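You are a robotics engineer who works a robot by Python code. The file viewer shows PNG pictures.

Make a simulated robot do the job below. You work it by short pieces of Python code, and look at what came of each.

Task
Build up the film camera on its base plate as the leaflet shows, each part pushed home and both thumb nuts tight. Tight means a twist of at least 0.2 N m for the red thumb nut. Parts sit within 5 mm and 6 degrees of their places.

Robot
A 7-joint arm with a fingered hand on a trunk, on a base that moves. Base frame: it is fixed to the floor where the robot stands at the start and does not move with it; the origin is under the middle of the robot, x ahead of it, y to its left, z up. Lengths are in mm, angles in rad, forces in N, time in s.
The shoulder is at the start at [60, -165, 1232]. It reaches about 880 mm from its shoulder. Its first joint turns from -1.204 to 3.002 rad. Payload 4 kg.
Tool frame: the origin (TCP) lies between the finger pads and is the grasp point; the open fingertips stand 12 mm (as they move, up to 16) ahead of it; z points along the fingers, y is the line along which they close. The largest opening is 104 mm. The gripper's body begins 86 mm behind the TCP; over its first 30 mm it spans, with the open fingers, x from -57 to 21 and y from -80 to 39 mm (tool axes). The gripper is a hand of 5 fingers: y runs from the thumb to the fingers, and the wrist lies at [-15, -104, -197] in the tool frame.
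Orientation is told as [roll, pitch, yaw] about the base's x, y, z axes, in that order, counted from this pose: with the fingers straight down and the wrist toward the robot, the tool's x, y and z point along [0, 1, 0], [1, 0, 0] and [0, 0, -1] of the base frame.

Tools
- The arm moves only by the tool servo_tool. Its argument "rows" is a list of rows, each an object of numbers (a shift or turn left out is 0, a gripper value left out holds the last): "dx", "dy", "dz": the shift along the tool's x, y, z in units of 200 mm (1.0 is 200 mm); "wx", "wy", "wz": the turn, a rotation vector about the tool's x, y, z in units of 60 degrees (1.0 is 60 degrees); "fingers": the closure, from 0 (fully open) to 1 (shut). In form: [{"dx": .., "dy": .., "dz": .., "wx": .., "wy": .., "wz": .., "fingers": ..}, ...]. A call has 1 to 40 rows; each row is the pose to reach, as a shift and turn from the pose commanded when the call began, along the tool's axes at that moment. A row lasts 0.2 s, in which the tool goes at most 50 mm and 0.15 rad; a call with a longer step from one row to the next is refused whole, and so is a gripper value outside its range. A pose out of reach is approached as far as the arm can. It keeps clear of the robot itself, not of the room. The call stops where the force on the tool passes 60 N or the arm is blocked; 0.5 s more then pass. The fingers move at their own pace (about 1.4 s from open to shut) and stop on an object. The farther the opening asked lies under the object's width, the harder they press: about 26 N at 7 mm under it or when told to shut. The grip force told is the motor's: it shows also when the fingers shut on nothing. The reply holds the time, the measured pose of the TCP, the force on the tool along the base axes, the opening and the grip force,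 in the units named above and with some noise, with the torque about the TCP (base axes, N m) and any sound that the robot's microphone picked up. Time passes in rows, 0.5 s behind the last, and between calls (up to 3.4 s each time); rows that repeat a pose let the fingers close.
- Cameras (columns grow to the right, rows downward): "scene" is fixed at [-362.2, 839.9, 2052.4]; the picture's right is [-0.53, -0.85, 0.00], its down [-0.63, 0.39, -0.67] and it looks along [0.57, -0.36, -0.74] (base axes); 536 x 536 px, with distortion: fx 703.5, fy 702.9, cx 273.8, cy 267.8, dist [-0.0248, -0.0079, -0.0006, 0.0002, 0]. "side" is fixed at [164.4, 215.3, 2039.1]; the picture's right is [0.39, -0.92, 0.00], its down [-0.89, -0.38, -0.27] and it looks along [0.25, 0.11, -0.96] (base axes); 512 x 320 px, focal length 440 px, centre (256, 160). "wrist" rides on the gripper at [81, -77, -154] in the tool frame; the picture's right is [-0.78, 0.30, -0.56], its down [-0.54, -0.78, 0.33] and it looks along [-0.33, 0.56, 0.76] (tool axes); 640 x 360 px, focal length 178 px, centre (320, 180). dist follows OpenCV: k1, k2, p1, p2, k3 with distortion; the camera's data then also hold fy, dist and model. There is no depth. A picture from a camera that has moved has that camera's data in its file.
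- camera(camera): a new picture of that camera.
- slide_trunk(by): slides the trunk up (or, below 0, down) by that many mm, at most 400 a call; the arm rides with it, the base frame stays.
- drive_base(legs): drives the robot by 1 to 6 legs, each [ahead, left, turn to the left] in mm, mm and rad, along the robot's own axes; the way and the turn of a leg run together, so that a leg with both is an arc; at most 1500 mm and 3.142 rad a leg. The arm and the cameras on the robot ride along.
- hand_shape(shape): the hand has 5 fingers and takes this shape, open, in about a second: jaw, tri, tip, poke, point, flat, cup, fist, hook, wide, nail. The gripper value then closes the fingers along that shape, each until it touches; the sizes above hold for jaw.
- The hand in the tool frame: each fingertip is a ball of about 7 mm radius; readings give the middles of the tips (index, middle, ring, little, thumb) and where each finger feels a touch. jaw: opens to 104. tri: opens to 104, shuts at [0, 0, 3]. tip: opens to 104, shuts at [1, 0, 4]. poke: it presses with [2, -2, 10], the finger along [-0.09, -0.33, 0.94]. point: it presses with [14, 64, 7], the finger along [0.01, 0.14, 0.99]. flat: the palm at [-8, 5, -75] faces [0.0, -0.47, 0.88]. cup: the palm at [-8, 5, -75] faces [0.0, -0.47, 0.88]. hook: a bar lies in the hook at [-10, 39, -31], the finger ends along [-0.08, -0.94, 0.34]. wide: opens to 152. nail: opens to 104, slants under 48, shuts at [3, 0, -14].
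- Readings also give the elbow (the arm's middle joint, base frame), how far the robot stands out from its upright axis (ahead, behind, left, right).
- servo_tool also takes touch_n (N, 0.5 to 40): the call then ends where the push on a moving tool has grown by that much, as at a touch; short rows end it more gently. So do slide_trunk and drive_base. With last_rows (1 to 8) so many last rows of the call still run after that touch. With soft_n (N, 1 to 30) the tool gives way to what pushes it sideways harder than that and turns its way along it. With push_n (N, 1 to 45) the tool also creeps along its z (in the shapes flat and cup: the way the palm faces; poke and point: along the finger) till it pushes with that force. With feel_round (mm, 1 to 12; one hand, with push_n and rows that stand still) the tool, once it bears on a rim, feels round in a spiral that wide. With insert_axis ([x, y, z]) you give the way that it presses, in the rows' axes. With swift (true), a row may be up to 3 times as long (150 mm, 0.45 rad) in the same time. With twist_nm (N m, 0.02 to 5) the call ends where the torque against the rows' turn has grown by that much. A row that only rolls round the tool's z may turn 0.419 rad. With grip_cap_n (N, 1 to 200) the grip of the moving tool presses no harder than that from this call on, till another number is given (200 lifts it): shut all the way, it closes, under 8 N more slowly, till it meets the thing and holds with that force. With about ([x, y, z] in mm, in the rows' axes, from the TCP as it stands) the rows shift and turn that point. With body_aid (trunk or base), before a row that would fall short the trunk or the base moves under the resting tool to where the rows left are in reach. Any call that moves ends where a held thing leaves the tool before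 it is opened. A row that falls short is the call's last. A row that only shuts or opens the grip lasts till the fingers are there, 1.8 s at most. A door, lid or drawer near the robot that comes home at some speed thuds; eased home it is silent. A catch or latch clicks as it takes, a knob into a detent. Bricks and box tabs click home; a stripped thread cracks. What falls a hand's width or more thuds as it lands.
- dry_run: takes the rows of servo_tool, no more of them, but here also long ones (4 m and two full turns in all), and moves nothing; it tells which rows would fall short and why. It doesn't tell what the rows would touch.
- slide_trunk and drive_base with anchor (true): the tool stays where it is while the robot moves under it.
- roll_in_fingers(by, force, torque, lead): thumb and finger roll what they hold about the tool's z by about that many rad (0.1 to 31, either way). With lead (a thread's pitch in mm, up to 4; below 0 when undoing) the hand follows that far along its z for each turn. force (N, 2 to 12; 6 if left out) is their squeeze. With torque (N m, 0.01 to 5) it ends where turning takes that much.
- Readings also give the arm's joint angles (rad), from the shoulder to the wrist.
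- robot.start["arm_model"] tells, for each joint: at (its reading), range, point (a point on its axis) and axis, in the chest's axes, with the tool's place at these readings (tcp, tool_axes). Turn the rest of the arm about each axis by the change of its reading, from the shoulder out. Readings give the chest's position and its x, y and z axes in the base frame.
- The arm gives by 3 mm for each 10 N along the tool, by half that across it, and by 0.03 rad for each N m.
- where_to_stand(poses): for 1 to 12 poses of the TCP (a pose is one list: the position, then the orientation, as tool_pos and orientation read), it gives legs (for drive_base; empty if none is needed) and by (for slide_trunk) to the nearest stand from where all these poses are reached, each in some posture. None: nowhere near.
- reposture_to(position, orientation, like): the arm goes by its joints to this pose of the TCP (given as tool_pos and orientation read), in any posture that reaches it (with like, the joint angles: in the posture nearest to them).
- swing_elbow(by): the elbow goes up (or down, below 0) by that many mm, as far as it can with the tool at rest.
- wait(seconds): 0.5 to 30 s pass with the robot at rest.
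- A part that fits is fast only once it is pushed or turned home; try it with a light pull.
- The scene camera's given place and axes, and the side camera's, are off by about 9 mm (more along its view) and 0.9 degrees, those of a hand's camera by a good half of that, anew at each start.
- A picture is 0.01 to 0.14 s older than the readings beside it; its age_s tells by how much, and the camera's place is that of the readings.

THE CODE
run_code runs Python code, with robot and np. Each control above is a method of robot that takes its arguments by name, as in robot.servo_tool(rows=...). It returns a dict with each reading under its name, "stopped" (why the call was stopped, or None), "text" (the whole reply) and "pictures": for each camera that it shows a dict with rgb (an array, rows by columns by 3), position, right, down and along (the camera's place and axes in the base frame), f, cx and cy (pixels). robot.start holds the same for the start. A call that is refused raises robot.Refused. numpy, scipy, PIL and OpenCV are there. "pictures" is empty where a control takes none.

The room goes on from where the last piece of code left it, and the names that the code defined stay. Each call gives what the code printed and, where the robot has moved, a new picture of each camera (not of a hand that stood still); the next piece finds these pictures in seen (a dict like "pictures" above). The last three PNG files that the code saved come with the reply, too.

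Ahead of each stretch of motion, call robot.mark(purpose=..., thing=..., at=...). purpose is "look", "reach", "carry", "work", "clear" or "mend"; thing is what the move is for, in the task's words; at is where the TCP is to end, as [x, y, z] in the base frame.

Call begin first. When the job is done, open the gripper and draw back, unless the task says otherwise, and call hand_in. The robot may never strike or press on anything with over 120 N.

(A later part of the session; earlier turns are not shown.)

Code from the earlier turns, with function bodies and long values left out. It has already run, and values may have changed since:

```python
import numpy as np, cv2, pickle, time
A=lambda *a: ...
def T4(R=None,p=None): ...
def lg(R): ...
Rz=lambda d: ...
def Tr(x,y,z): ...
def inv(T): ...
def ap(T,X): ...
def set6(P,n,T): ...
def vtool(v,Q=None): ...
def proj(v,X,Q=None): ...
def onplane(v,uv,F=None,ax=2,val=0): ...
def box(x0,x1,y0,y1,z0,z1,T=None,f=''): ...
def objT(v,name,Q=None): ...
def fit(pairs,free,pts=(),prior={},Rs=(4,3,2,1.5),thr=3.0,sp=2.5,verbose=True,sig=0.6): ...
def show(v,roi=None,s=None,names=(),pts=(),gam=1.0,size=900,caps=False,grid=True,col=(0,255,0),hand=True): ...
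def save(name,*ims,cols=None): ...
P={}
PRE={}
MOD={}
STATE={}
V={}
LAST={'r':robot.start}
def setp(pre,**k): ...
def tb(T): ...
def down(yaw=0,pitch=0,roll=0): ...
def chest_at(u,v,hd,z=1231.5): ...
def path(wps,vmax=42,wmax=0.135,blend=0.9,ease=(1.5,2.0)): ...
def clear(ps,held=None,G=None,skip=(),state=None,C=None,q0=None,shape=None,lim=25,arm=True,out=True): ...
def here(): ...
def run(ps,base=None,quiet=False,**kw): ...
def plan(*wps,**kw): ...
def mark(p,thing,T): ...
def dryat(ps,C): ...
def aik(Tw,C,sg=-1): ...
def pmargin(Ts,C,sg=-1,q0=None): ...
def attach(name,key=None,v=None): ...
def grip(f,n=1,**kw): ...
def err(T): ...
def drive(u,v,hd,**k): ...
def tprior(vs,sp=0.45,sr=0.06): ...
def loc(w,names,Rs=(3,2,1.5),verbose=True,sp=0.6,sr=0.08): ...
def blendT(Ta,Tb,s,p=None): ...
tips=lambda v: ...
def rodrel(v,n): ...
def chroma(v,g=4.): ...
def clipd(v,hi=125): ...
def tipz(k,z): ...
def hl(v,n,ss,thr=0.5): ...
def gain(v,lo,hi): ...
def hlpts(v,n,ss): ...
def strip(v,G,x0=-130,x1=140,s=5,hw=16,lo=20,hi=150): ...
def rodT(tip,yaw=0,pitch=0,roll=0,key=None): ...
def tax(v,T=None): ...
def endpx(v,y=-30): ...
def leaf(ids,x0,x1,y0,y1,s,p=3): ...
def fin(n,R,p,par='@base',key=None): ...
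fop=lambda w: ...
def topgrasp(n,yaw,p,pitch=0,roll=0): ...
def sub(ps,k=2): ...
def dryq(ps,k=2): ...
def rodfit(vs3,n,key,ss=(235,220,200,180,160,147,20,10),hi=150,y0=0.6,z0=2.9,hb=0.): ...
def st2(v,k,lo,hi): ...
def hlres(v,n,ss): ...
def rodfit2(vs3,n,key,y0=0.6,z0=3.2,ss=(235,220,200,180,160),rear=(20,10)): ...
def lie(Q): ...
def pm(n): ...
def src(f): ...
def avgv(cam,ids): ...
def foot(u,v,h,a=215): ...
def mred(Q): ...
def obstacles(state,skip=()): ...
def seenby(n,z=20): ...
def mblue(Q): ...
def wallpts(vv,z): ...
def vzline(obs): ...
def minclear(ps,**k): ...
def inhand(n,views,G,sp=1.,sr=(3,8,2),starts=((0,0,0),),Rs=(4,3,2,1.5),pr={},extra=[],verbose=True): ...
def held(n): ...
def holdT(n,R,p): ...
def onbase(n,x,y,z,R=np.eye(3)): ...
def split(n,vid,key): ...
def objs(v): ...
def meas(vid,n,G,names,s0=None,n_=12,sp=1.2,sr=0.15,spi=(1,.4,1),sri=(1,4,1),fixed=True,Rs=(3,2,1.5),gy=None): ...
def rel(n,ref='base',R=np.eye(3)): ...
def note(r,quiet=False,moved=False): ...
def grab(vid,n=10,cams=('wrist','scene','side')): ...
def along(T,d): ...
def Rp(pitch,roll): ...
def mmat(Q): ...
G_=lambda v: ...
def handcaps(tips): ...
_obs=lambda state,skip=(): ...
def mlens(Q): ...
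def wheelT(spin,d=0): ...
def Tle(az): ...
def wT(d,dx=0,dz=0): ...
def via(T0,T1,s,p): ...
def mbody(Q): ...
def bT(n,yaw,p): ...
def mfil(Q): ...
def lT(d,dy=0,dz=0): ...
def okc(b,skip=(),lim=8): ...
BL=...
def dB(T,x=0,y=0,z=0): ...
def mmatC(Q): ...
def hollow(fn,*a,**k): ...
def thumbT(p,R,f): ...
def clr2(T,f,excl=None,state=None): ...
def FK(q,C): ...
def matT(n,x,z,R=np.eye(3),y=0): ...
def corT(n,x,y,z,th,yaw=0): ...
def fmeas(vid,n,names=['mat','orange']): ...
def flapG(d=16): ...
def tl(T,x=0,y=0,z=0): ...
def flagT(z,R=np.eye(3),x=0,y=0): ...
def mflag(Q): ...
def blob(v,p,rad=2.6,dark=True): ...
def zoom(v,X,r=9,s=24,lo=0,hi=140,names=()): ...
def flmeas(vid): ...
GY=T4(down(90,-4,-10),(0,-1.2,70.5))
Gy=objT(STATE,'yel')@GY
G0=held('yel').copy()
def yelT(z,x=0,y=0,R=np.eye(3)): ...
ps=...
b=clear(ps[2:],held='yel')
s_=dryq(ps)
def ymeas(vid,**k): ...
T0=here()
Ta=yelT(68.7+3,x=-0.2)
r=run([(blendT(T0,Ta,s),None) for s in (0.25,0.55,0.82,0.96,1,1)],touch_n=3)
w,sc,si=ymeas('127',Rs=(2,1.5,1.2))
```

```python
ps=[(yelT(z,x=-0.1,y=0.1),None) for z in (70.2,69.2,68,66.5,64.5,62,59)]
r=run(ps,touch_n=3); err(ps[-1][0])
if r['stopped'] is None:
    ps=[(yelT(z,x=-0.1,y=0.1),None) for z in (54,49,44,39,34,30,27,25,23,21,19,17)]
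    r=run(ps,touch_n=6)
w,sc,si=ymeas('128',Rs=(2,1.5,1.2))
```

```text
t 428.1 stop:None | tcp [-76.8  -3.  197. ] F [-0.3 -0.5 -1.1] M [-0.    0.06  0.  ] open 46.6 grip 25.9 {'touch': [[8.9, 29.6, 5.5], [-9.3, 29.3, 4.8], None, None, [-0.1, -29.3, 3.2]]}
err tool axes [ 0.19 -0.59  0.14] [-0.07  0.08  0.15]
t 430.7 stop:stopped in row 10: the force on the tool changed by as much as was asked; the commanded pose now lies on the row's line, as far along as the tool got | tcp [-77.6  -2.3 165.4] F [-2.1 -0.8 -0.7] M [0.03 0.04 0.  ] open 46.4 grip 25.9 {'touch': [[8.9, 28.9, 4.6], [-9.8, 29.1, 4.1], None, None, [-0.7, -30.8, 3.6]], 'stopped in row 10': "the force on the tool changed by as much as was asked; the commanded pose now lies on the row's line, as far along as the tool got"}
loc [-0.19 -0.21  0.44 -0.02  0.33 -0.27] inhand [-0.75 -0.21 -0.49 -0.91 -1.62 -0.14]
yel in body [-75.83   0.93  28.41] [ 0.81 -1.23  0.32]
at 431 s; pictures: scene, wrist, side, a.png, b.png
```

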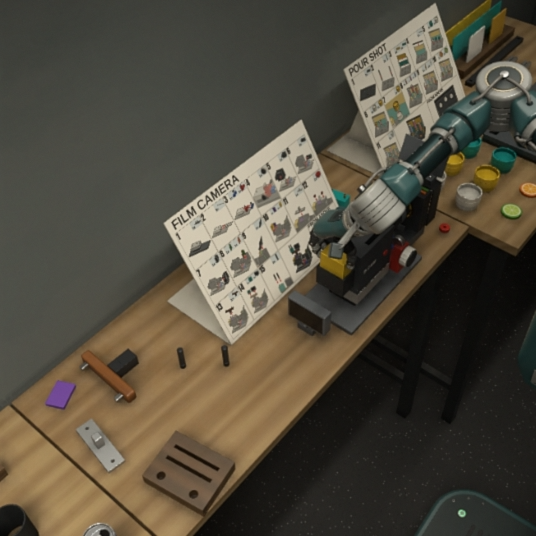

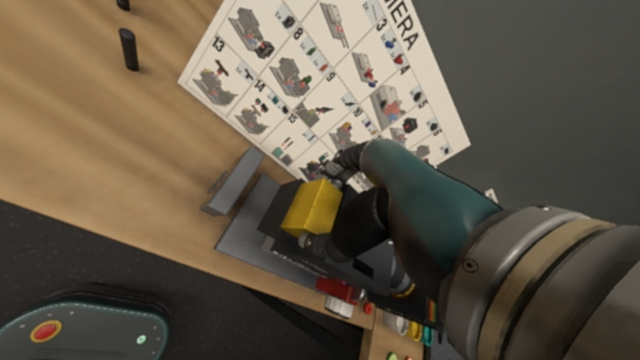

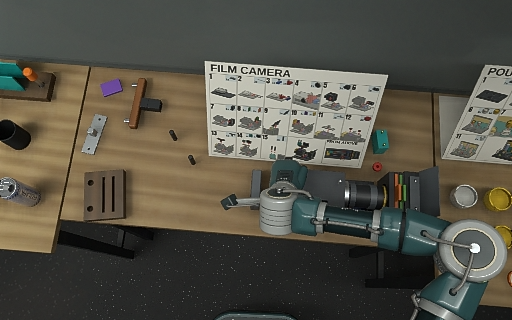

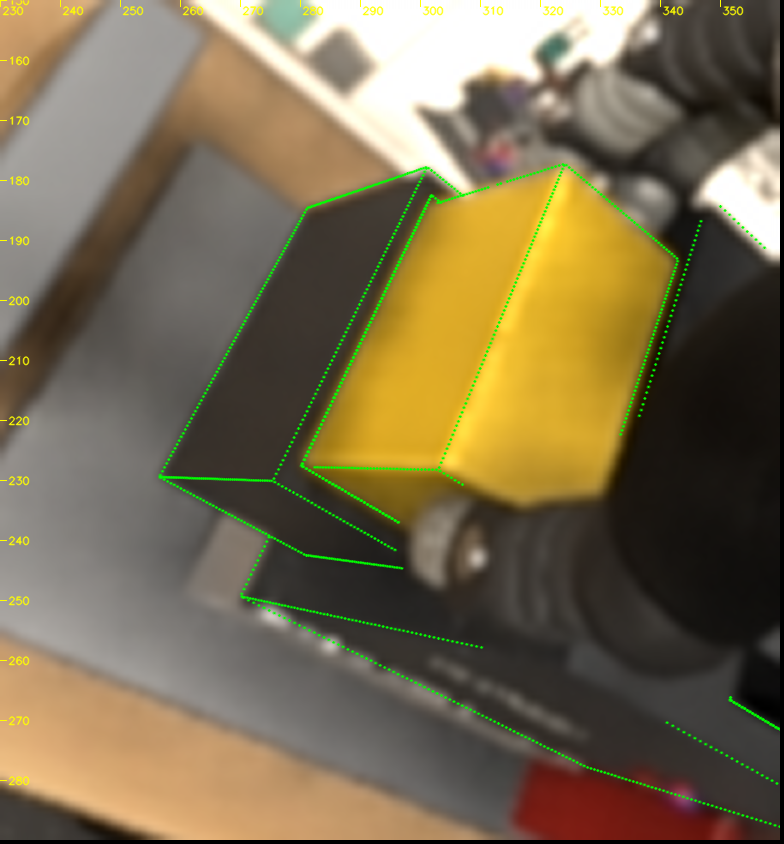

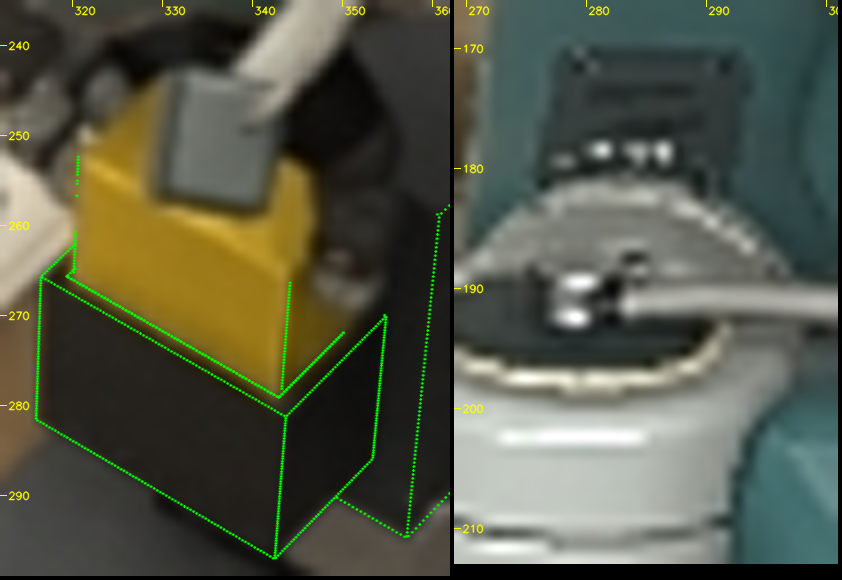

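```python
Bd=objT(STATE,'body')
v=V['si113']; im=v['img'].astype(float).mean(-1); print(np.round(im[176:187,281:286].mean(1),1))
for row in (181.8,182.3,182.8): print(onplane(v,(283.5,row),F=Bd,ax=1,val=29.3))
v=V['wr95']; print(onplane(v,(317.3,223.3),F=Bd,ax=0,val=-61) , onplane(v,(317.3,223.3),F=Bd,ax=1,val=29.3))
def flo(Q): return [box(-94.6,-61,-29.3,29.3,Q['flo'],Q['flo'])]
ims=[]
for v,roi,s in ((V['wr95'],(295,205,335,255),14),(V['si113'],(272,172,296,206),20)):
    pts=[ap(Bd,A(x,29.3,z)) for x in (-61,-70,-80) for z in (20,24,28,32)]
    g=gain(v,5,90); x0,y0,x1,y1=roi
    im=np.array(show(g,roi,s=s,names=[]))
    for X in pts:
        uv=proj(v,X); cv2.circle(im,(int((uv[0]-x0)*s),int((uv[1]-y0)*s)),2,(255,0,0),-1)
    ims.append(im)
save('a.png',*ims)
clr2.ob=[o for o in obstacles(STATE) if o[0]=='body']; print(clr2(here(),fop(57)))
```

```text
[65.1 79.3 12.  13.1 13.9  9.7 46.6 42.7 45.9 47.1 46.6]
[-79.    29.3   29.71]
[-78.66  29.3   24.21]
[-78.33  29.3   18.66]
[-61.    39.05  14.47] [-70.4   29.3   35.24]
(np.float64(-0.1), 'body', 'mid')
at 431 s; pictures: a.png
```

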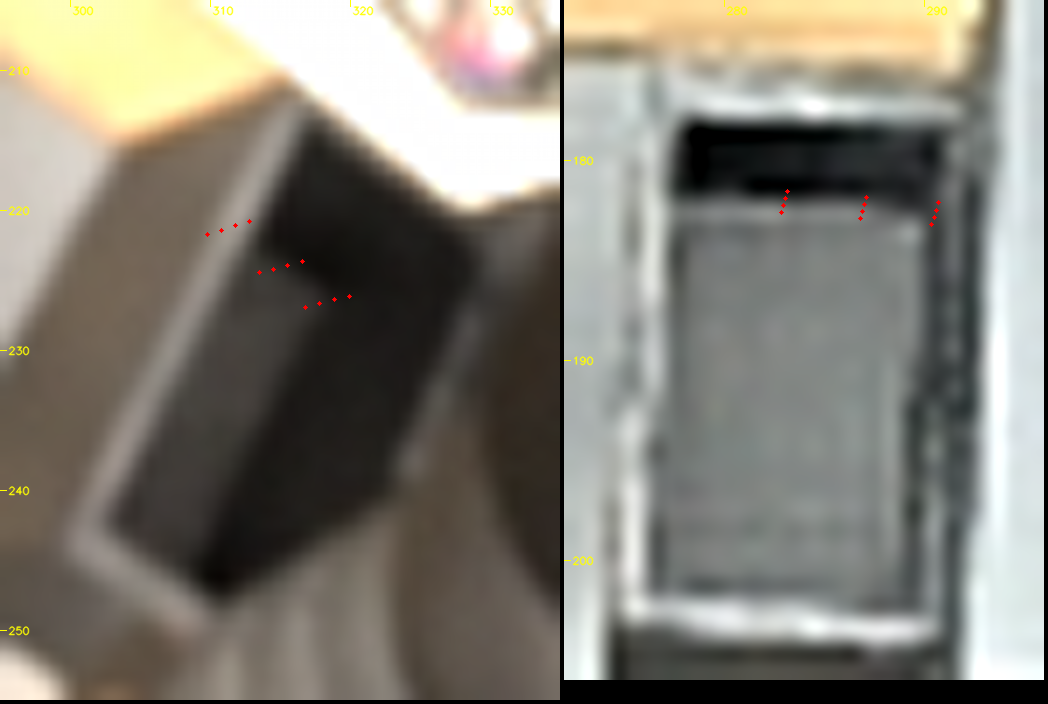

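```python
T0=here(); mark('work','battery',dB(T0,0,0,-1))
r=run([(dB(T0,-0.1*z,0,-z),None) for z in (2,4,6,7.5,8.5,8.5)],touch_n=20); print(inv(T0)@here()[:,3])
w,sc,si=ymeas('129',Rs=(2,1.5,1.2))
```

```text
t 432.0 stop:None | tcp [-77.7  -0.7 164.8] F [-3.3 -3.  13.9] M [-0.09  0.03  0.01] open 46.5 grip 26.0 {'touch': [[9.3, 28.3, 3.6], [-8.3, 28.0, 3.0], None, None, [-1.1, -29.7, 3.4]]}
[1.14 1.68 0.88 1.  ]
loc [-0.1  -1.35  0.65 -0.2   0.34 -0.23] inhand [-0.52 -0.35 -0.62  0.13 -1.61 -0.23]
yel in body [-74.64   1.18  27.88] [ 0.88 -2.74  0.58]
at 432 s; pictures: scene, wrist, side, a.png, b.png
```

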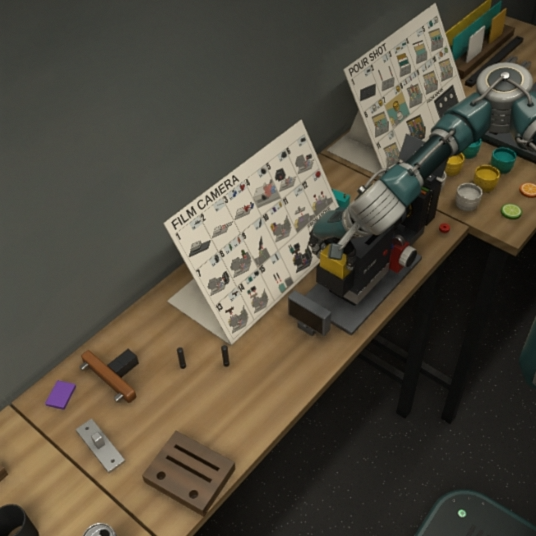

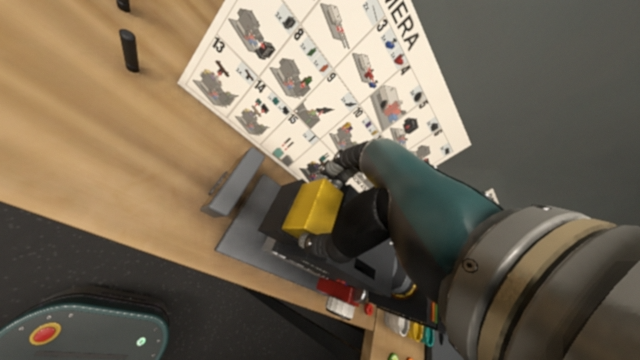

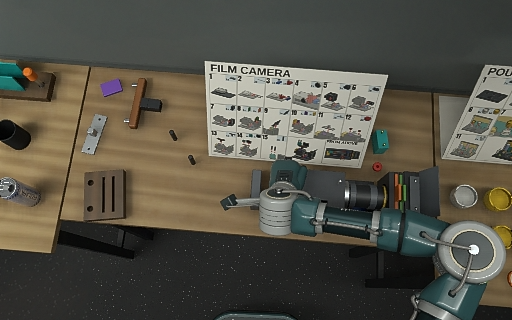

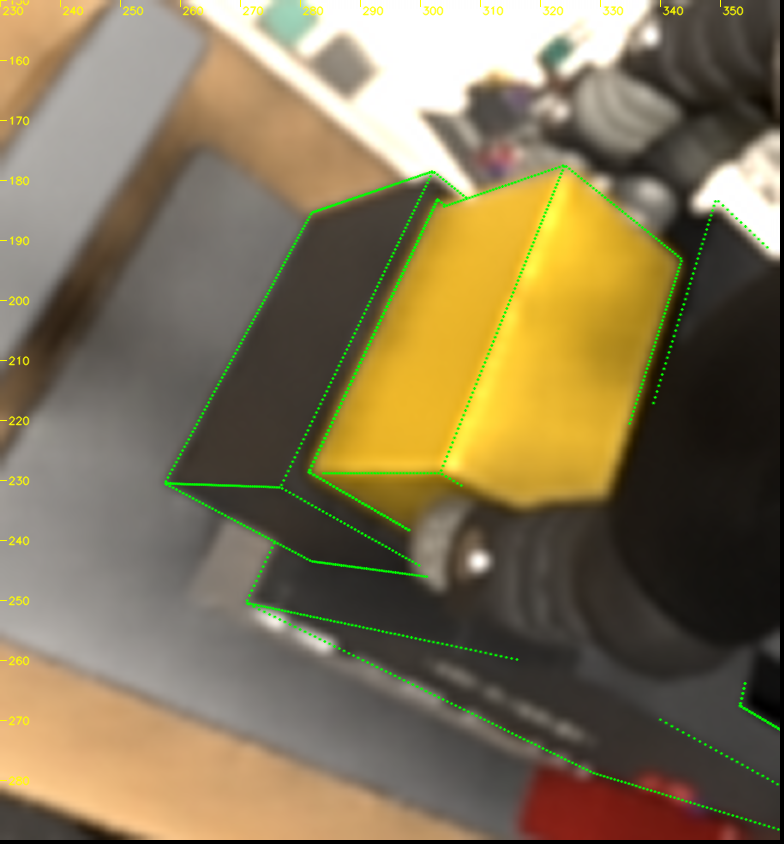

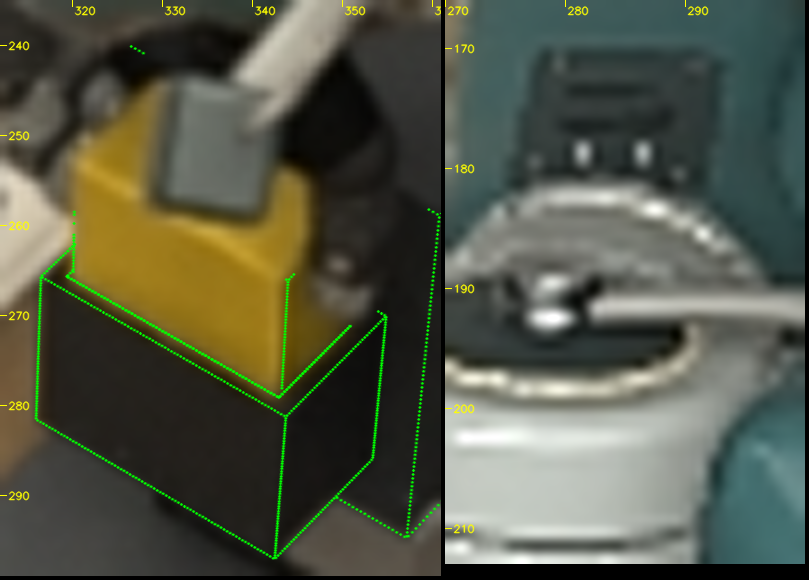

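```python
Bd=objT(STATE,'body')
def dots(v,roi,s,pts,lo=5,hi=90,names=()):
    x0,y0,x1,y1=roi; im=np.array(show(gain(v,lo,hi),roi,s=s,names=list(names)))
    for X in pts:
        uv=proj(v,X); cv2.circle(im,(int((uv[0]-x0+.5)*s),int((uv[1]-y0+.5)*s)),2,(255,0,0),-1)
    return im
pts=[ap(Bd,A(x,y,z)) for x,y in ((-19.8,-25.6),(20.1,-25.6),(0,-25.6)) for z in (108.8,98.8,88.8,78.8,68.8)]
ims=[]
for k,r_ in (('wr95',22),('wr99',30),('wr106',50),('si113',16),('wr109',26),('wr126',24)):
    v=V[k]; c=proj(v,ap(Bd,A(0,-31,100))); ims.append(dots(v,(int(c[0])-r_,int(c[1])-r_,int(c[0])+r_,int(c[1])+r_),int(240/r_),pts,0,80))
save('a.png',*ims,cols=3)
sb=seenby('pur'); best=[k for k,n in sorted(sb,key=lambda a:-a[1])[:6]]; print(best)
save('b.png',*[show(gain(V[k],0,200),'pur',size=400,names=['pur']) for k in best],cols=3)
```

```text
['wr50', 'wr97', 'wr98', 'wr107', 'wr108', 'wr53']
at 432 s; pictures: a.png, b.png
```

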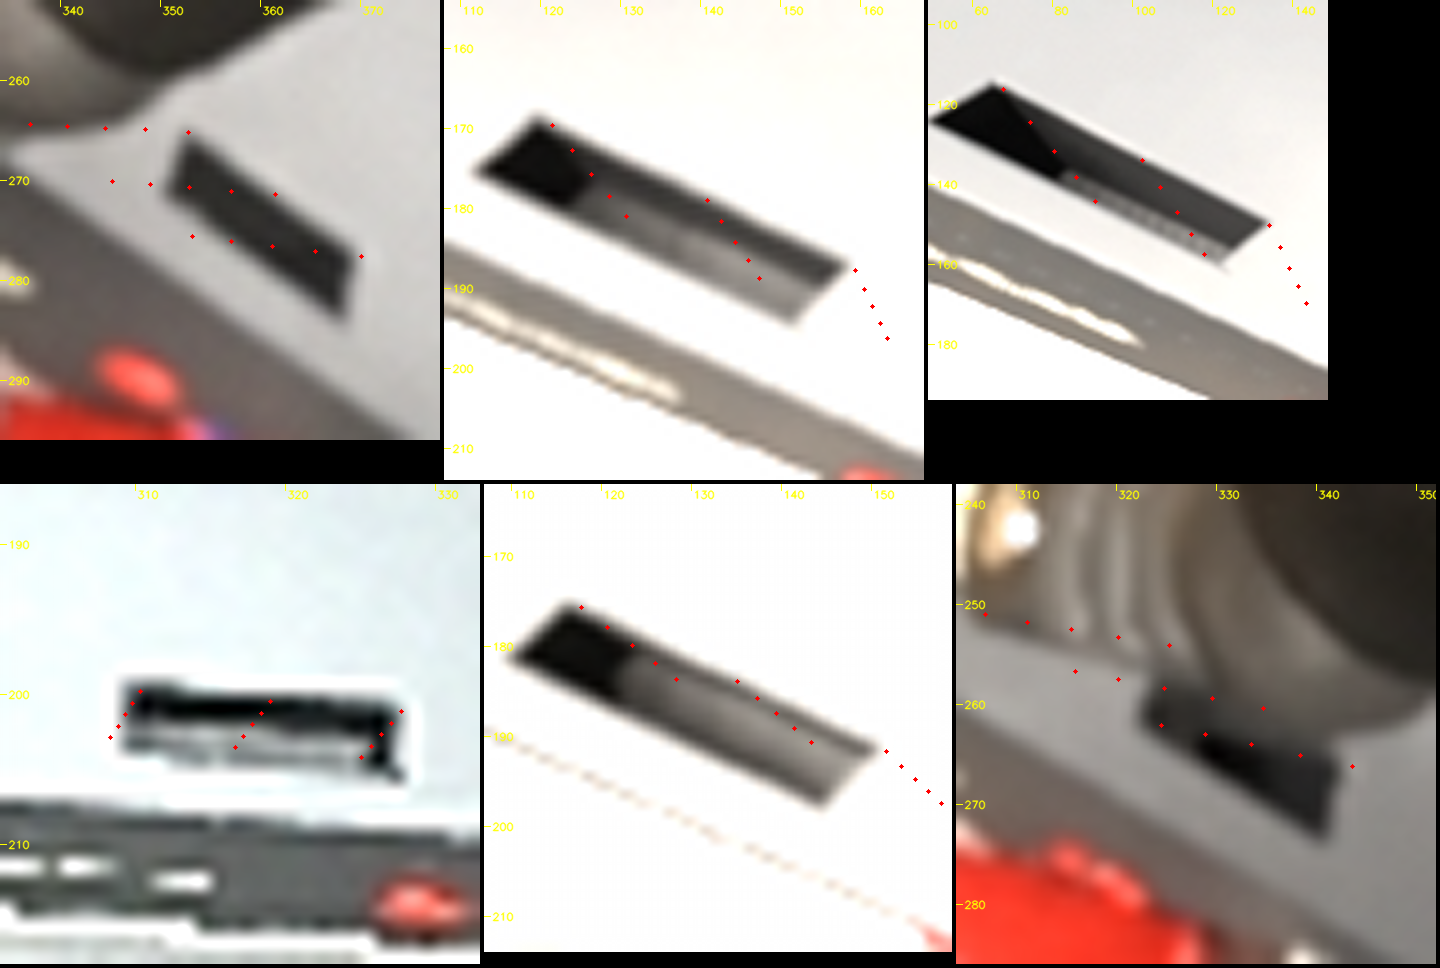

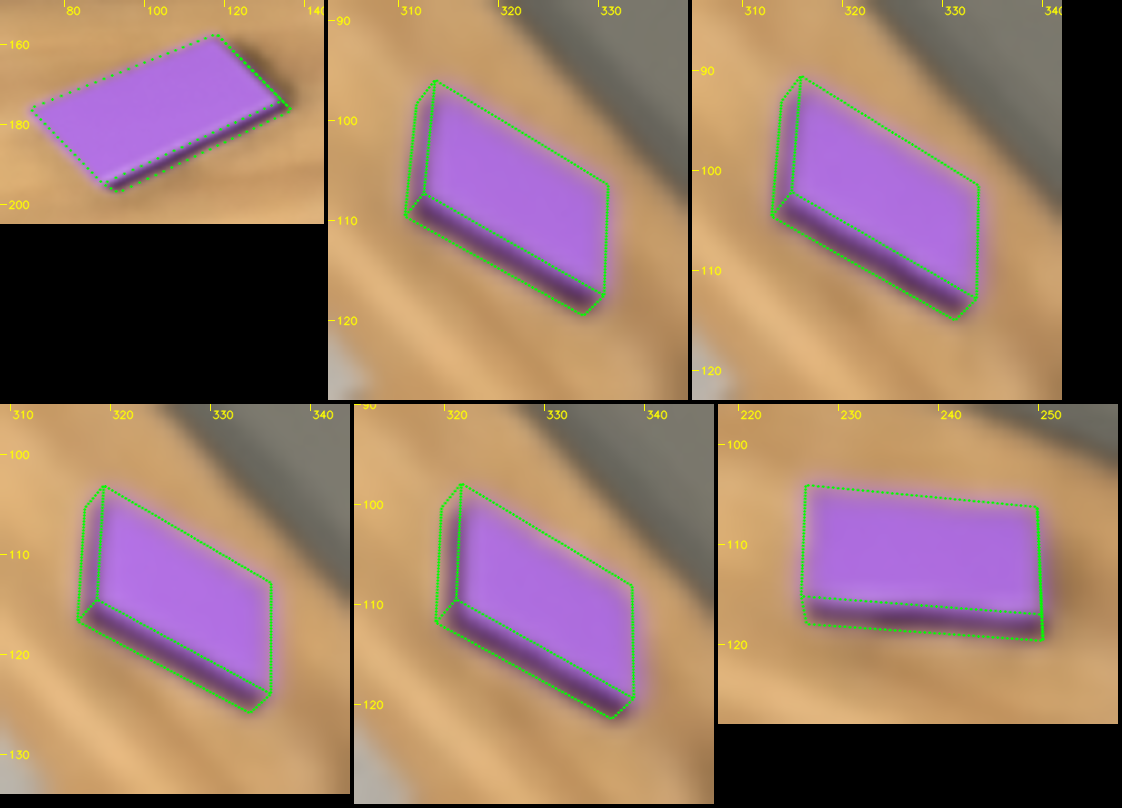

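```python
print({k:round(v,2) for k,v in P.items() if k.startswith('pur') or k.startswith('p.')})
def GP(lean,end=-1,d=12,z=10.5,pit=2):
    # tool pose in the card frame; 'end' = sign of card x that goes up
    return T4(down(0,pit,lean*end),(end*(27.6-d),0,z-0))
def purT(z,G,end=-1,R=np.eye(3),x=0,y=0):
    # card upright, lower end at height z of the body
    Rc=np.array([[0,0,end],[-end,0,0],[0,-1,0]],float).T   # card x,y,z in body axes
    return objT(STATE,'body')@T4(R,(0.15+x,-31.05+y,z))@T4(Rc,(0,0,0))@Tr(end*27.6,0,-4.3)@G
for end in (-1,1):
  for lean in (0,20,35):
    G=GP(lean,end); Tp=objT(STATE,'pur')@G; Tq=purT(85,G,end)
    print('end',end,'lean',lean,'place axes',np.round(tb(Tq)[:3,:3].T,1).tolist(),np.round(tb(Tq)[:3,3]),round(np.linalg.det(Tq[:3,:3]),1))
    for st in [(-500,-430),(-450,-430),(-400,-430),(-450,-500),(-350,-500)]:
        C=chest_at(*st,92,1266); print('    ',st,[np.round([pmargin([T],C,sg) for sg in (-1,1)],2).tolist() for T in (Tp,Tq)])
```

```text
{'pur0.x': -587.02, 'pur0.y': 288.85, 'pur0.rz': 25.14, 'pur0.z': 0.0}
end -1 lean 0 place axes [[0.0, 0.0, 1.0], [1.0, -0.0, 0.0], [0.0, 1.0, 0.0]] [  1. -41. 197.] 1.0
     (-500, -430) [[0.31, 0.31], [0.34, 0.34]]
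     (-450, -430) [[0.16, 0.16], [0.23, 0.23]]
     (-400, -430) [[-0.02, -0.02], [0.15, 0.15]]
     (-450, -500) [[-0.35, -0.35], [0.36, 0.36]]
     (-350, -500) [[-0.7, -0.7], [0.22, 0.22]]
end -1 lean 20 place axes [[0.0, 0.3, 0.9], [1.0, -0.0, 0.0], [0.0, 0.9, -0.3]] [  1. -41. 197.] 1.0
     (-500, -430) [[0.31, 0.31], [0.21, 0.12]]
     (-450, -430) [[0.12, 0.12], [0.1, 0.1]]
     (-400, -430) [[-0.1, -0.1], [-0.0, -0.0]]
     (-450, -500) [[-0.37, -0.37], [0.24, -0.03]]
     (-350, -500) [[-0.79, -0.79], [0.09, 0.09]]
end -1 lean 35 place axes [[0.0, 0.6, 0.8], [1.0, -0.0, 0.0], [0.0, 0.8, -0.6]] [  1. -41. 197.] 1.0
     (-500, -430) [[0.22, 0.22], [0.18, -0.07]]
     (-450, -430) [[-0.02, -0.02], [0.06, -0.2]]
     (-400, -430) [[-0.24, -0.24], [-0.04, -0.18]]
     (-450, -500) [[-0.46, -0.46], [0.22, -0.1]]
     (-350, -500) [[-0.92, -0.92], [0.07, 0.07]]
end 1 lean 0 place axes [[0.0, 0.0, -1.0], [-1.0, -0.0, 0.0], [-0.0, 1.0, 0.0]] [  1. -41. 197.] 1.0
     (-500, -430) [[0.28, 0.28], [0.55, 0.71]]
     (-450, -430) [[0.15, 0.15], [0.64, 0.68]]
     (-400, -430) [[-0.01, -0.01], [0.62, 0.62]]
     (-450, -500) [[-0.37, -0.37], [0.71, 0.8]]
     (-350, -500) [[-0.69, -0.69], [0.58, 0.58]]
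end 1 lean 20 place axes [[0.0, -0.3, -0.9], [-1.0, -0.0, 0.0], [-0.0, 0.9, -0.3]] [  1. -41. 197.] 1.0
     (-500, -430) [[0.13, 0.13], [0.52, 0.61]]
     (-450, -430) [[0.04, 0.04], [0.56, 0.63]]
     (-400, -430) [[-0.08, -0.08], [0.54, 0.54]]
     (-450, -500) [[-0.49, -0.49], [0.59, 0.74]]
     (-350, -500) [[-0.74, -0.74], [0.51, 0.51]]
end 1 lean 35 place axes [[0.0, -0.6, -0.8], [-1.0, -0.0, 0.0], [-0.0, 0.8, -0.6]] [  1. -41. 197.] 1.0
     (-500, -430) [[-0.05, -0.05], [0.53, 0.6]]
     (-450, -430) [[-0.11, -0.11], [0.57, 0.57]]
     (-400, -430) [[-0.21, -0.21], [0.54, 0.54]]
     (-450, -500) [[-0.65, -0.65], [0.7, 0.74]]
     (-350, -500) [[-0.85, -0.85], [0.53, 0.53]]
at 432 s; pictures: none, as the robot has not moved
```

```python
C=chest_at(-520,-430,92,1266)
for end in (1,-1):
  for lean in (0,12):
    G=GP(lean,end); Tp=objT(STATE,'pur')@G; Tq=purT(85,G,end)
    ps=path([(Tp,1),(dB(Tp,0,-5,40),1),(via(Tp,Tq,0.15,(-480,150,190)),1),(via(Tp,Tq,0.6,(-250,-20,290)),1),(via(Tp,Tq,1,(-60,-45,280)),1),(dB(Tq,0,0,40),1),(Tq,1)])
    print(end,lean,len(ps),round(pmargin([T for T,f in ps],C),2),round(np.degrees(np.linalg.norm(lg(inv(Tp)@Tq)))))
    q=aik(Tp,C,-1)[0]; 
    try: print('   ',dryat(ps,C))
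    except Exception as e: print(e)
```

```text
1 0 24 -0.05 107
    row 12, 13, 14, 15, 16, 17 (row 12: joint 4 at its end (1 is at the shoulder); short by 11.0 mm and 0.035 rad; another posture of the arm reaches the last pose; with body_aid the robot looks for a place from which the rows are in reach)
1 12 24 0.05 107
    None
-1 0 26 -0.15 136
    row 12, 13, 14, 15, 16, 17, 18, 19, 20, 21, 22, 25, 26 (row 12: joint 4 at its end (1 is at the shoulder); short by 18.0 mm and 0.052 rad; another posture of the arm reaches the last pose; with body_aid the robot looks for a place from which the rows are in reach)
-1 12 26 -0.21 136
    row 12, 13, 14, 15, 16, 17, 18, 19, 20, 21, 22, 23, 24, 25, 26 (row 12: joint 4 at its end (1 is at the shoulder); short by 30.0 mm and 0.105 rad; another posture of the arm reaches the last pose; with body_aid the robot looks for a place from which the rows are in reach)
at 432 s; pictures: scene, wrist, side
```

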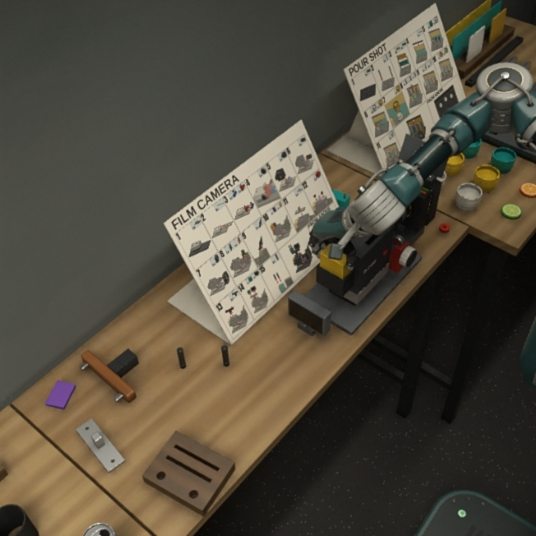

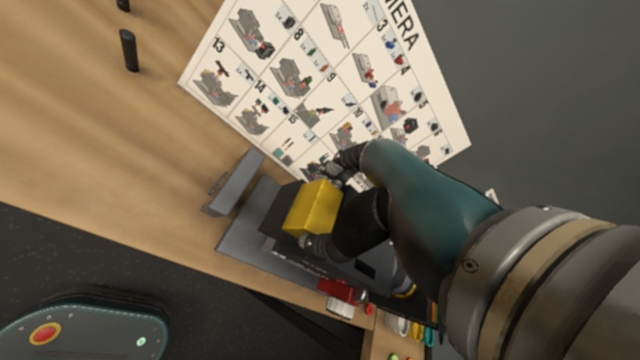

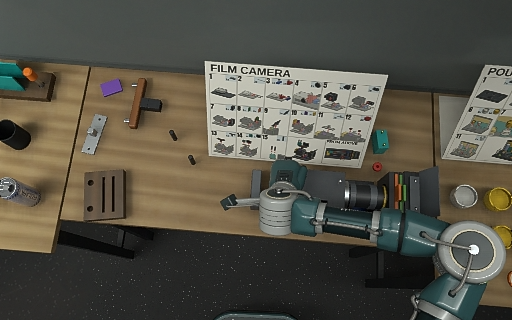

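```python
fin('yel',Rz(-90),(-77.6,0,28),par='@body')
T0=here(); U=dB(T0,0.3,0,6.5); mark('clear','battery',dB(T0,0,0,80))
r=run([(dB(T0,0.2,0,4),None),(U,None),(U,fop(58)),(U,fop(66)),(U,fop(68))])
U=here(); G=GP(10,1); Tp=objT(STATE,'pur')@G
W2=via(U,Tp,0.7,(-105,15,255))
ps=plan((dB(U,-3,0,35),fop(68),18),(W2,fop(68)))
b=clear(ps[1:],skip=('yel',)); 
if okc(b,lim=1.5):
    r=run(ps)
    mark('reach','memory card',Tp)
    r=note(robot.hand_shape(shape='tip')); LAST['f']=0
    w,sc,si=grab('130',10)
    pr=dict(tprior([w],1.5,0.2)); pr.update({'yelF.x':(-77.6,1.5),'yelF.y':(0,1),'yelF.z':(28,3),'yelF.ry':(0,1.5)})
    fit([(w,BL+['yel']),(sc,['yel']),(si,['yel'])],list(pr),prior=pr,Rs=(3,2,1.5),sp=1.8,verbose=False); print(A(*[P[k] for k in pr])); LAST['T']=vtool(w)
    drive(-520,-430,92)
```

```text
t 434.1 stop:None | tcp [-77.   -3.8 162.9] F [ 0.1 -0.   0.4] M [ 0.01 -0.   -0.01] open 68.4 grip 0.0 {'mean force': [-0.26, 0.24, 0.05]}
clear(6): body 3(mid@0) | ik err 0.002, margins [1.21 0.96 0.72 0.52 1.69 0.57 1.51], qend [ 1.76  0.71 -1.7   1.96  1.17 -1.12  1.14]
t 435.8 stop:None | tcp [-105.1   16.8  255.5] F [ 0.  -0.6  0.4] M [-0.01 -0.05 -0.01] open 68.4 grip 0.0 
t 436.7 stop:None | tcp [-105.    16.   254.7] F [-0.9  0.2 -0.3] M [ 0.    0.   -0.03] open 95.1 grip 0.0 
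[ -0.9    0.44  -0.37  -0.13   0.29  -0.22 -78.43  -0.07  27.12  -0.36]
t 441.9 stop:None | tcp [-520.7  112.7  255.9] F [-0.5 -0.   0.3] M [-0.03 -0.02  0.  ] open 96.5 grip 0.1 
stand [-521.5 -428.4   91.9 1288. ]
at 442 s; pictures: scene, wrist, side
```

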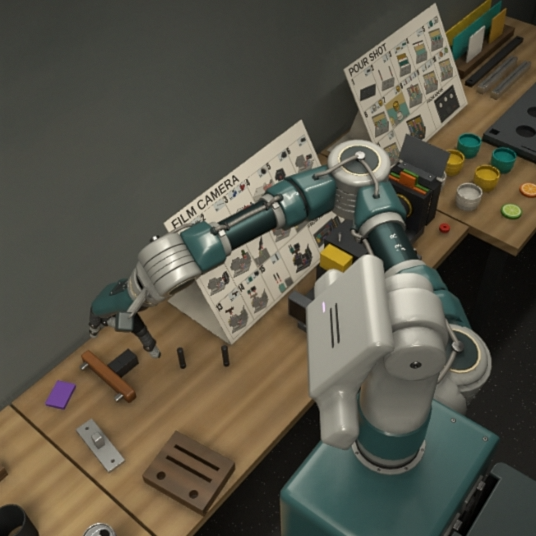

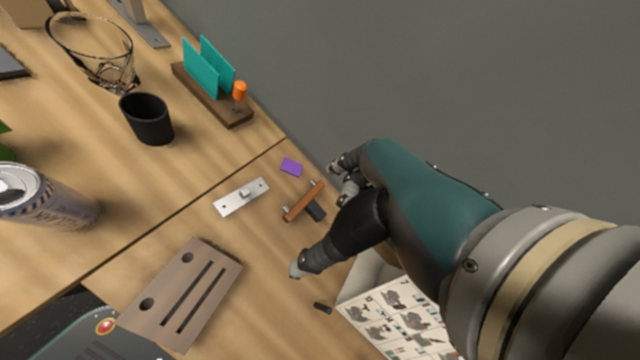

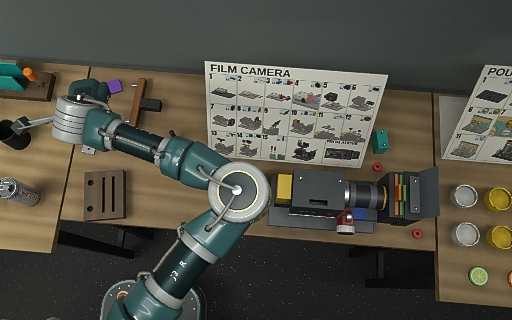

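```python
w,sc,si=grab('131',8); loc(w,['rack','top','pur','leaf','ant1'],sp=2.5,sr=.25)
G=GP(10,1); Tp=objT(STATE,'pur')@G; Tpre=dB(Tp,0,0,28); T0=here()
ps=plan((via(T0,Tp,0.8,(-560,255,150)),fop(60)),(Tpre,fop(54),25))
b=clear(ps); s_=dryq(ps+[(Tp,fop(54))]); print(s_); clear([(Tp,fop(54))],skip=('pur','table'))
if s_=='OK' and okc(b,lim=6):
    r=run(ps)
    w,sc,si=grab('132',12); loc(w,['top','pur','table'],sp=1.5,sr=.15)
    print(np.round(ap(inv(objT(STATE,'pur'))@here(),np.array(r['fingertips'])),1))
    save('a.png',show(gain(w,0,220),(240,140,380,280),s=6,names=['pur','top','table','handle']))
```

```text
loc [-0.1  -0.99  0.23 -0.06 -0.03 -0.14]
clear(11): wall 11(lit@10), pur 23(thumb@10) | ik err 0.001, margins [1.25 0.61 0.85 0.6  1.38 0.9  1.9 ], qend [ 1.27  0.21 -1.65  0.78  1.49 -0.57  0.23]
OK
clear(1): wall 11(lit@0), handle 21(lit@0) | ik err 0.000, margins [1.72 0.57 0.85 0.65 1.26 1.5  2.86], qend [ 1.25  0.17 -1.72  0.69  1.6  -0.5   0.14]
t 448.9 stop:None | tcp [-572.9  294.6   39.6] F [-0.5 -0.  -0.3] M [-0.03  0.01  0.02] open 53.2 grip 0.0 
loc [ 0.55  0.32 -0.22 -0.19 -0.08 -0.21]
[[ 15.4  34.4  37.2]
 [ 30.4  -5.8  83.9]
 [ 49.3  -8.   89.5]
 [ 61.5 -10.2  94.8]
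 [ 14.3 -34.9  35.5]]
at 449 s; pictures: scene, wrist, side, a.png
```

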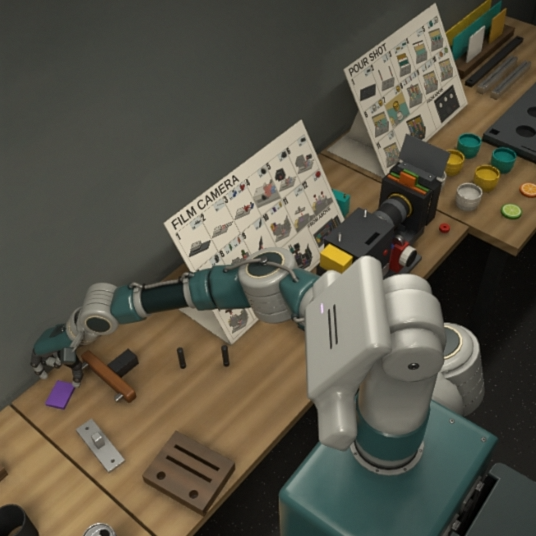

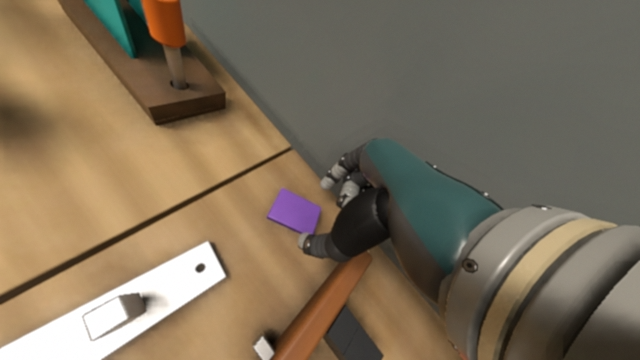

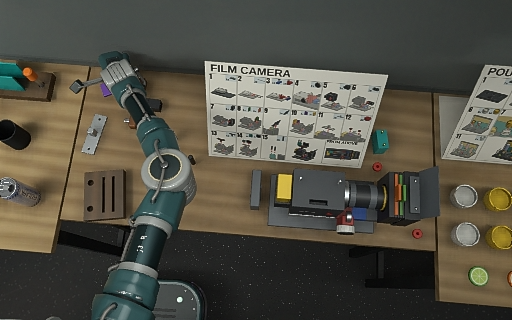

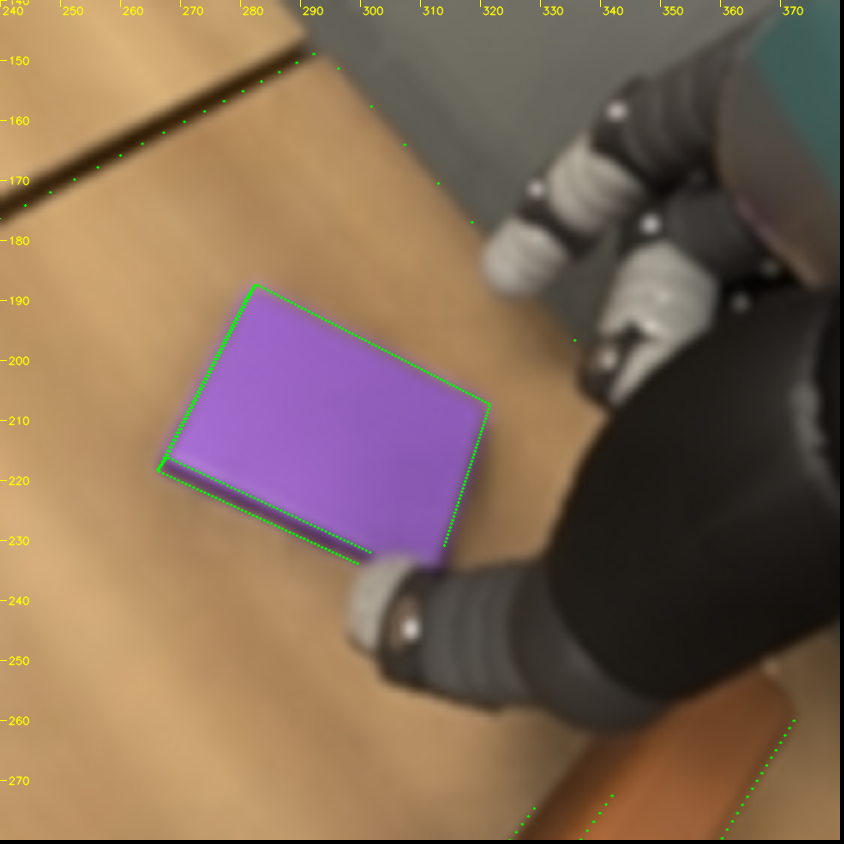

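```python
setp('cd',L=55.2,w=39.6,t=8.9)
MOD['pur']=lambda Q:[box(-Q['cd.L']/2,Q['cd.L']/2,-Q['cd.w']/2,Q['cd.w']/2,0,Q['cd.t'])]
ks=['cd.L','cd.w','cd.t','pur0.x','pur0.y','pur0.rz']; t=tprior([w],0.7,0.08); pr=dict(t); pr.update({k:(P[k],1) for k in ks})
fit([(V[k],['pur']) for k in ('wr50','wr97','wr107','wr131')]+[(w,['pur','top'])],list(pr),prior=pr,Rs=(2,1.5),sp=1.2,verbose=False); print({k:(round(P[k],2),round(fit.sd[k],2)) for k in ks}); LAST['T']=vtool(w)
G=GP(10,1,pit=0.8); Tp=objT(STATE,'pur')@G; T0=here()
ps=[(blendT(T0,dB(Tp,0,0,4),s),fop(o)) for s,o in ((0.2,53),(0.4,52),(0.6,51),(0.8,50),(1,50))]+[(dB(Tp,0,0,z),fop(50)) for z in (2,0.5,-1,-2.5,-4)]
r=run(ps,touch_n=3); print(np.round(ap(inv(objT(STATE,'pur'))@here(),np.array(r['fingertips'])),1))
```

```text
{'cd.L': (55.57, np.float64(0.15)), 'cd.w': (39.87, np.float64(0.17)), 'cd.t': (8.2, np.float64(0.23)), 'pur0.x': (-587.71, np.float64(0.11)), 'pur0.y': (288.63, np.float64(0.16)), 'pur0.rz': (25.4, np.float64(0.21))}
t 451.2 stop:stopped in row 9: the force on the tool changed by as much as was asked; the commanded pose now lies on the row's line, as far along as the tool got | tcp [-573.4  296.    10.8] F [0.2 0.  0.4] M [ 0.02 -0.03 -0.04] open 50.0 grip 0.0 {'touch': [None, None, None, None, [-4.6, -36.5, 10.7]], 'stopped in row 9': "the force on the tool changed by as much as was asked; the commanded pose now lies on the row's line, as far along as the tool got"}
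[[ 15.1  31.8   7.7]
 [ 31.9  -4.3  54.7]
 [ 50.7  -6.2  60.3]
 [ 63.   -8.3  65.6]
 [ 14.7 -32.5   7.2]]
at 451 s; pictures: scene, wrist, side
```

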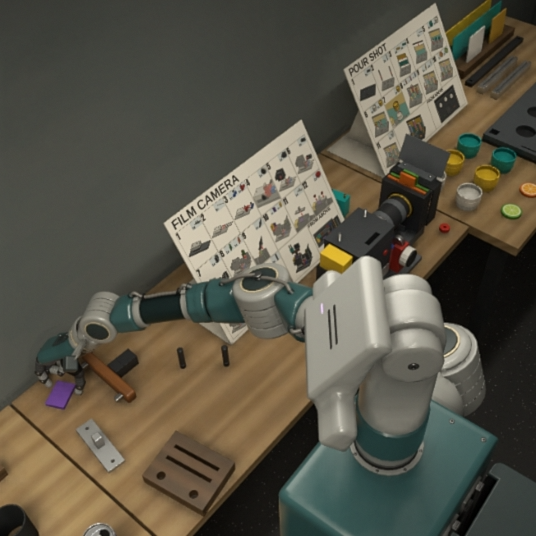

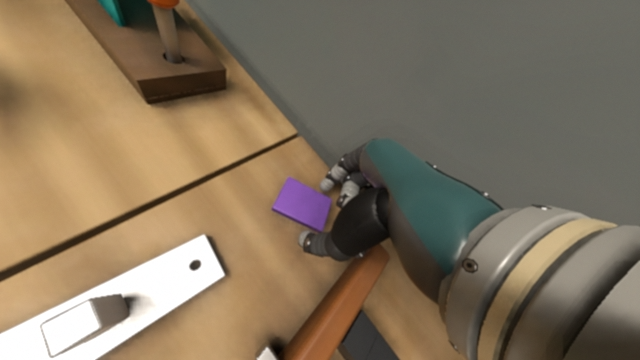

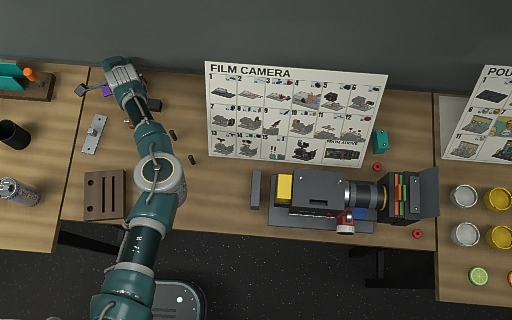

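```python
T0=here()
r=run([(T0,fop(50)),(T0,1),(T0,1),(T0,1),(T0,1)],push_n=3,grip_cap_n=12); print(r['fingertips'])
w,sc,si=grab('133',12); loc(w,['top','table'],sp=1.0,sr=.1)
print(np.round(ap(inv(objT(STATE,'pur'))@here(),np.array(r['fingertips'])),1))
save('a.png',show(gain(w,0,220),(250,160,350,260),s=8,names=['pur']))
```

```text
t 453.3 stop:None | tcp [-573.6  296.    10.7] F [ 0.4 -0.9  3.5] M [-0.04 -0.02  0.03] open 34.6 grip 12.4 {'mean force': [-0.44, -0.7, 2.36], 'touch': [[-0.2, 17.8, 3.9], None, None, None, [-0.8, -22.9, 4.6]]}
[[0.5, 22.2, 3.5], [-8.5, -4.7, -55.3], [-25.3, -7.9, -62.4], [-36.2, -7.0, -69.4], [-0.2, -26.8, 3.4]]
loc [ 0.21 -0.33  1.58 -0.09 -0.04 -0.17]
[[ 15.   22.1   6.3]
 [ 34.   -5.7  62.2]
 [ 51.8  -8.9  66.3]
 [ 63.7  -8.1  71.3]
 [ 15.8 -26.9   5.5]]
at 453 s; pictures: scene, wrist, side, a.png
```

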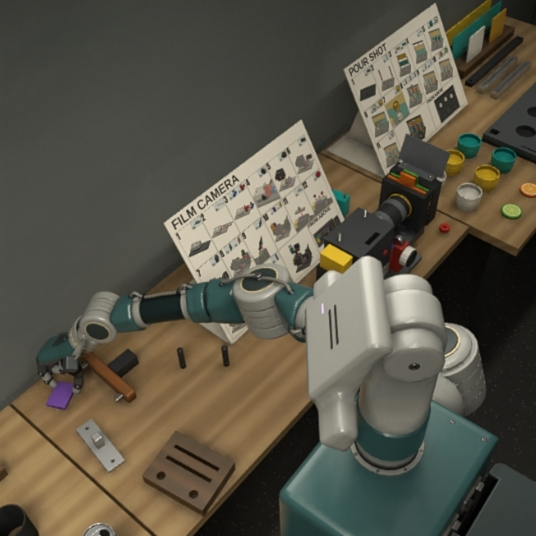

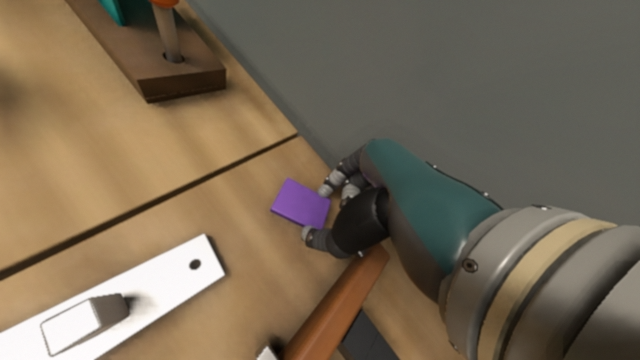

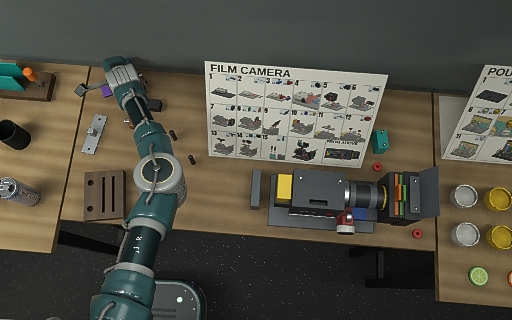

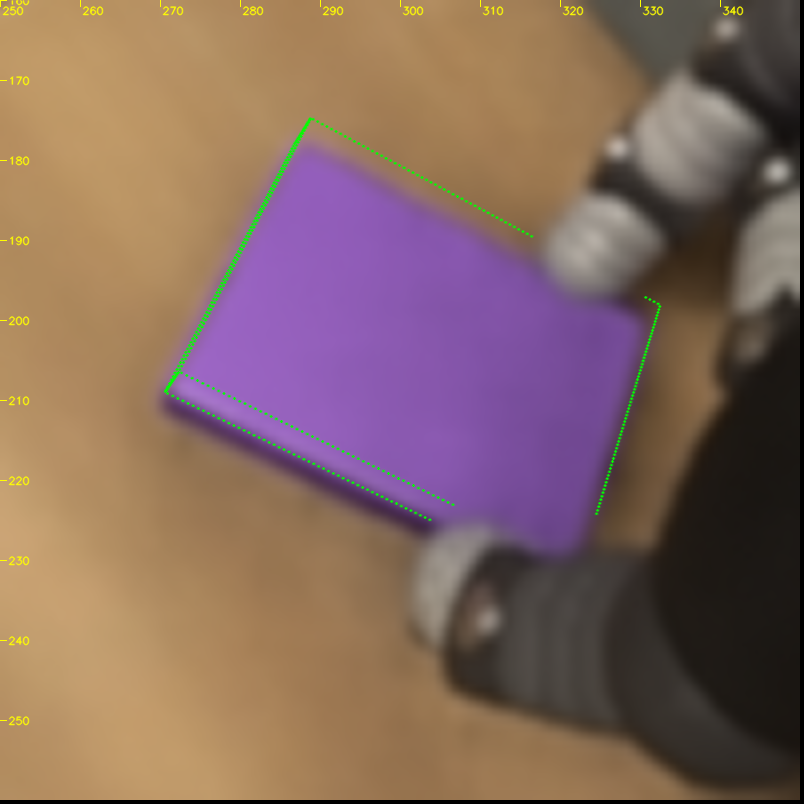

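```python
attach('pur'); G0=Tr(0,-2.5,0)@held('pur'); T0=here()
def purT(z,R=np.eye(3),x=0,y=0):
    Rc=np.array([[0,0,1],[-1,0,0],[0,-1,0]],float).T
    return objT(STATE,'body')@T4(R,(0.15+x,-31.05+y,z))@T4(Rc,(0,0,0))@Tr(P['cd.L']/2,0,-P['cd.t']/2)@inv(held('pur'))
mark('carry','memory card',purT(85))
r=run([(dB(T0,0,0,z),None) for z in (2,6,12,20,27,30)])
PRE[STATE['pur']]=G0; set6(P,STATE['pur'],np.eye(4))
w,sc,si=meas('134','pur',G0,['top','table'],spi=(1,1.5,1),sri=(2,4,2))
save('a.png',show(gain(w,0,220),(250,160,350,260),s=7,names=['pur']),show(sc,'pur',size=500,names=['pur']))
```

```text
t 454.8 stop:stopped in row 6: the held thing left the tool; the commanded pose is now the measured one | tcp [-572.2  294.3   26.2] F [-0.7  0.1  0.1] M [ 0.01 -0.01  0.  ] open 10.7 grip 0.2 {'stopped in row 6': 'the held thing left the tool; the commanded pose is now the measured one'}
loc [ 0.5   0.34  2.08 -0.19 -0.07 -0.28] inhand [ 0.57  2.72  0.53  1.91 -9.33 -0.17]
at 455 s; pictures: scene, wrist, side, a.png
```

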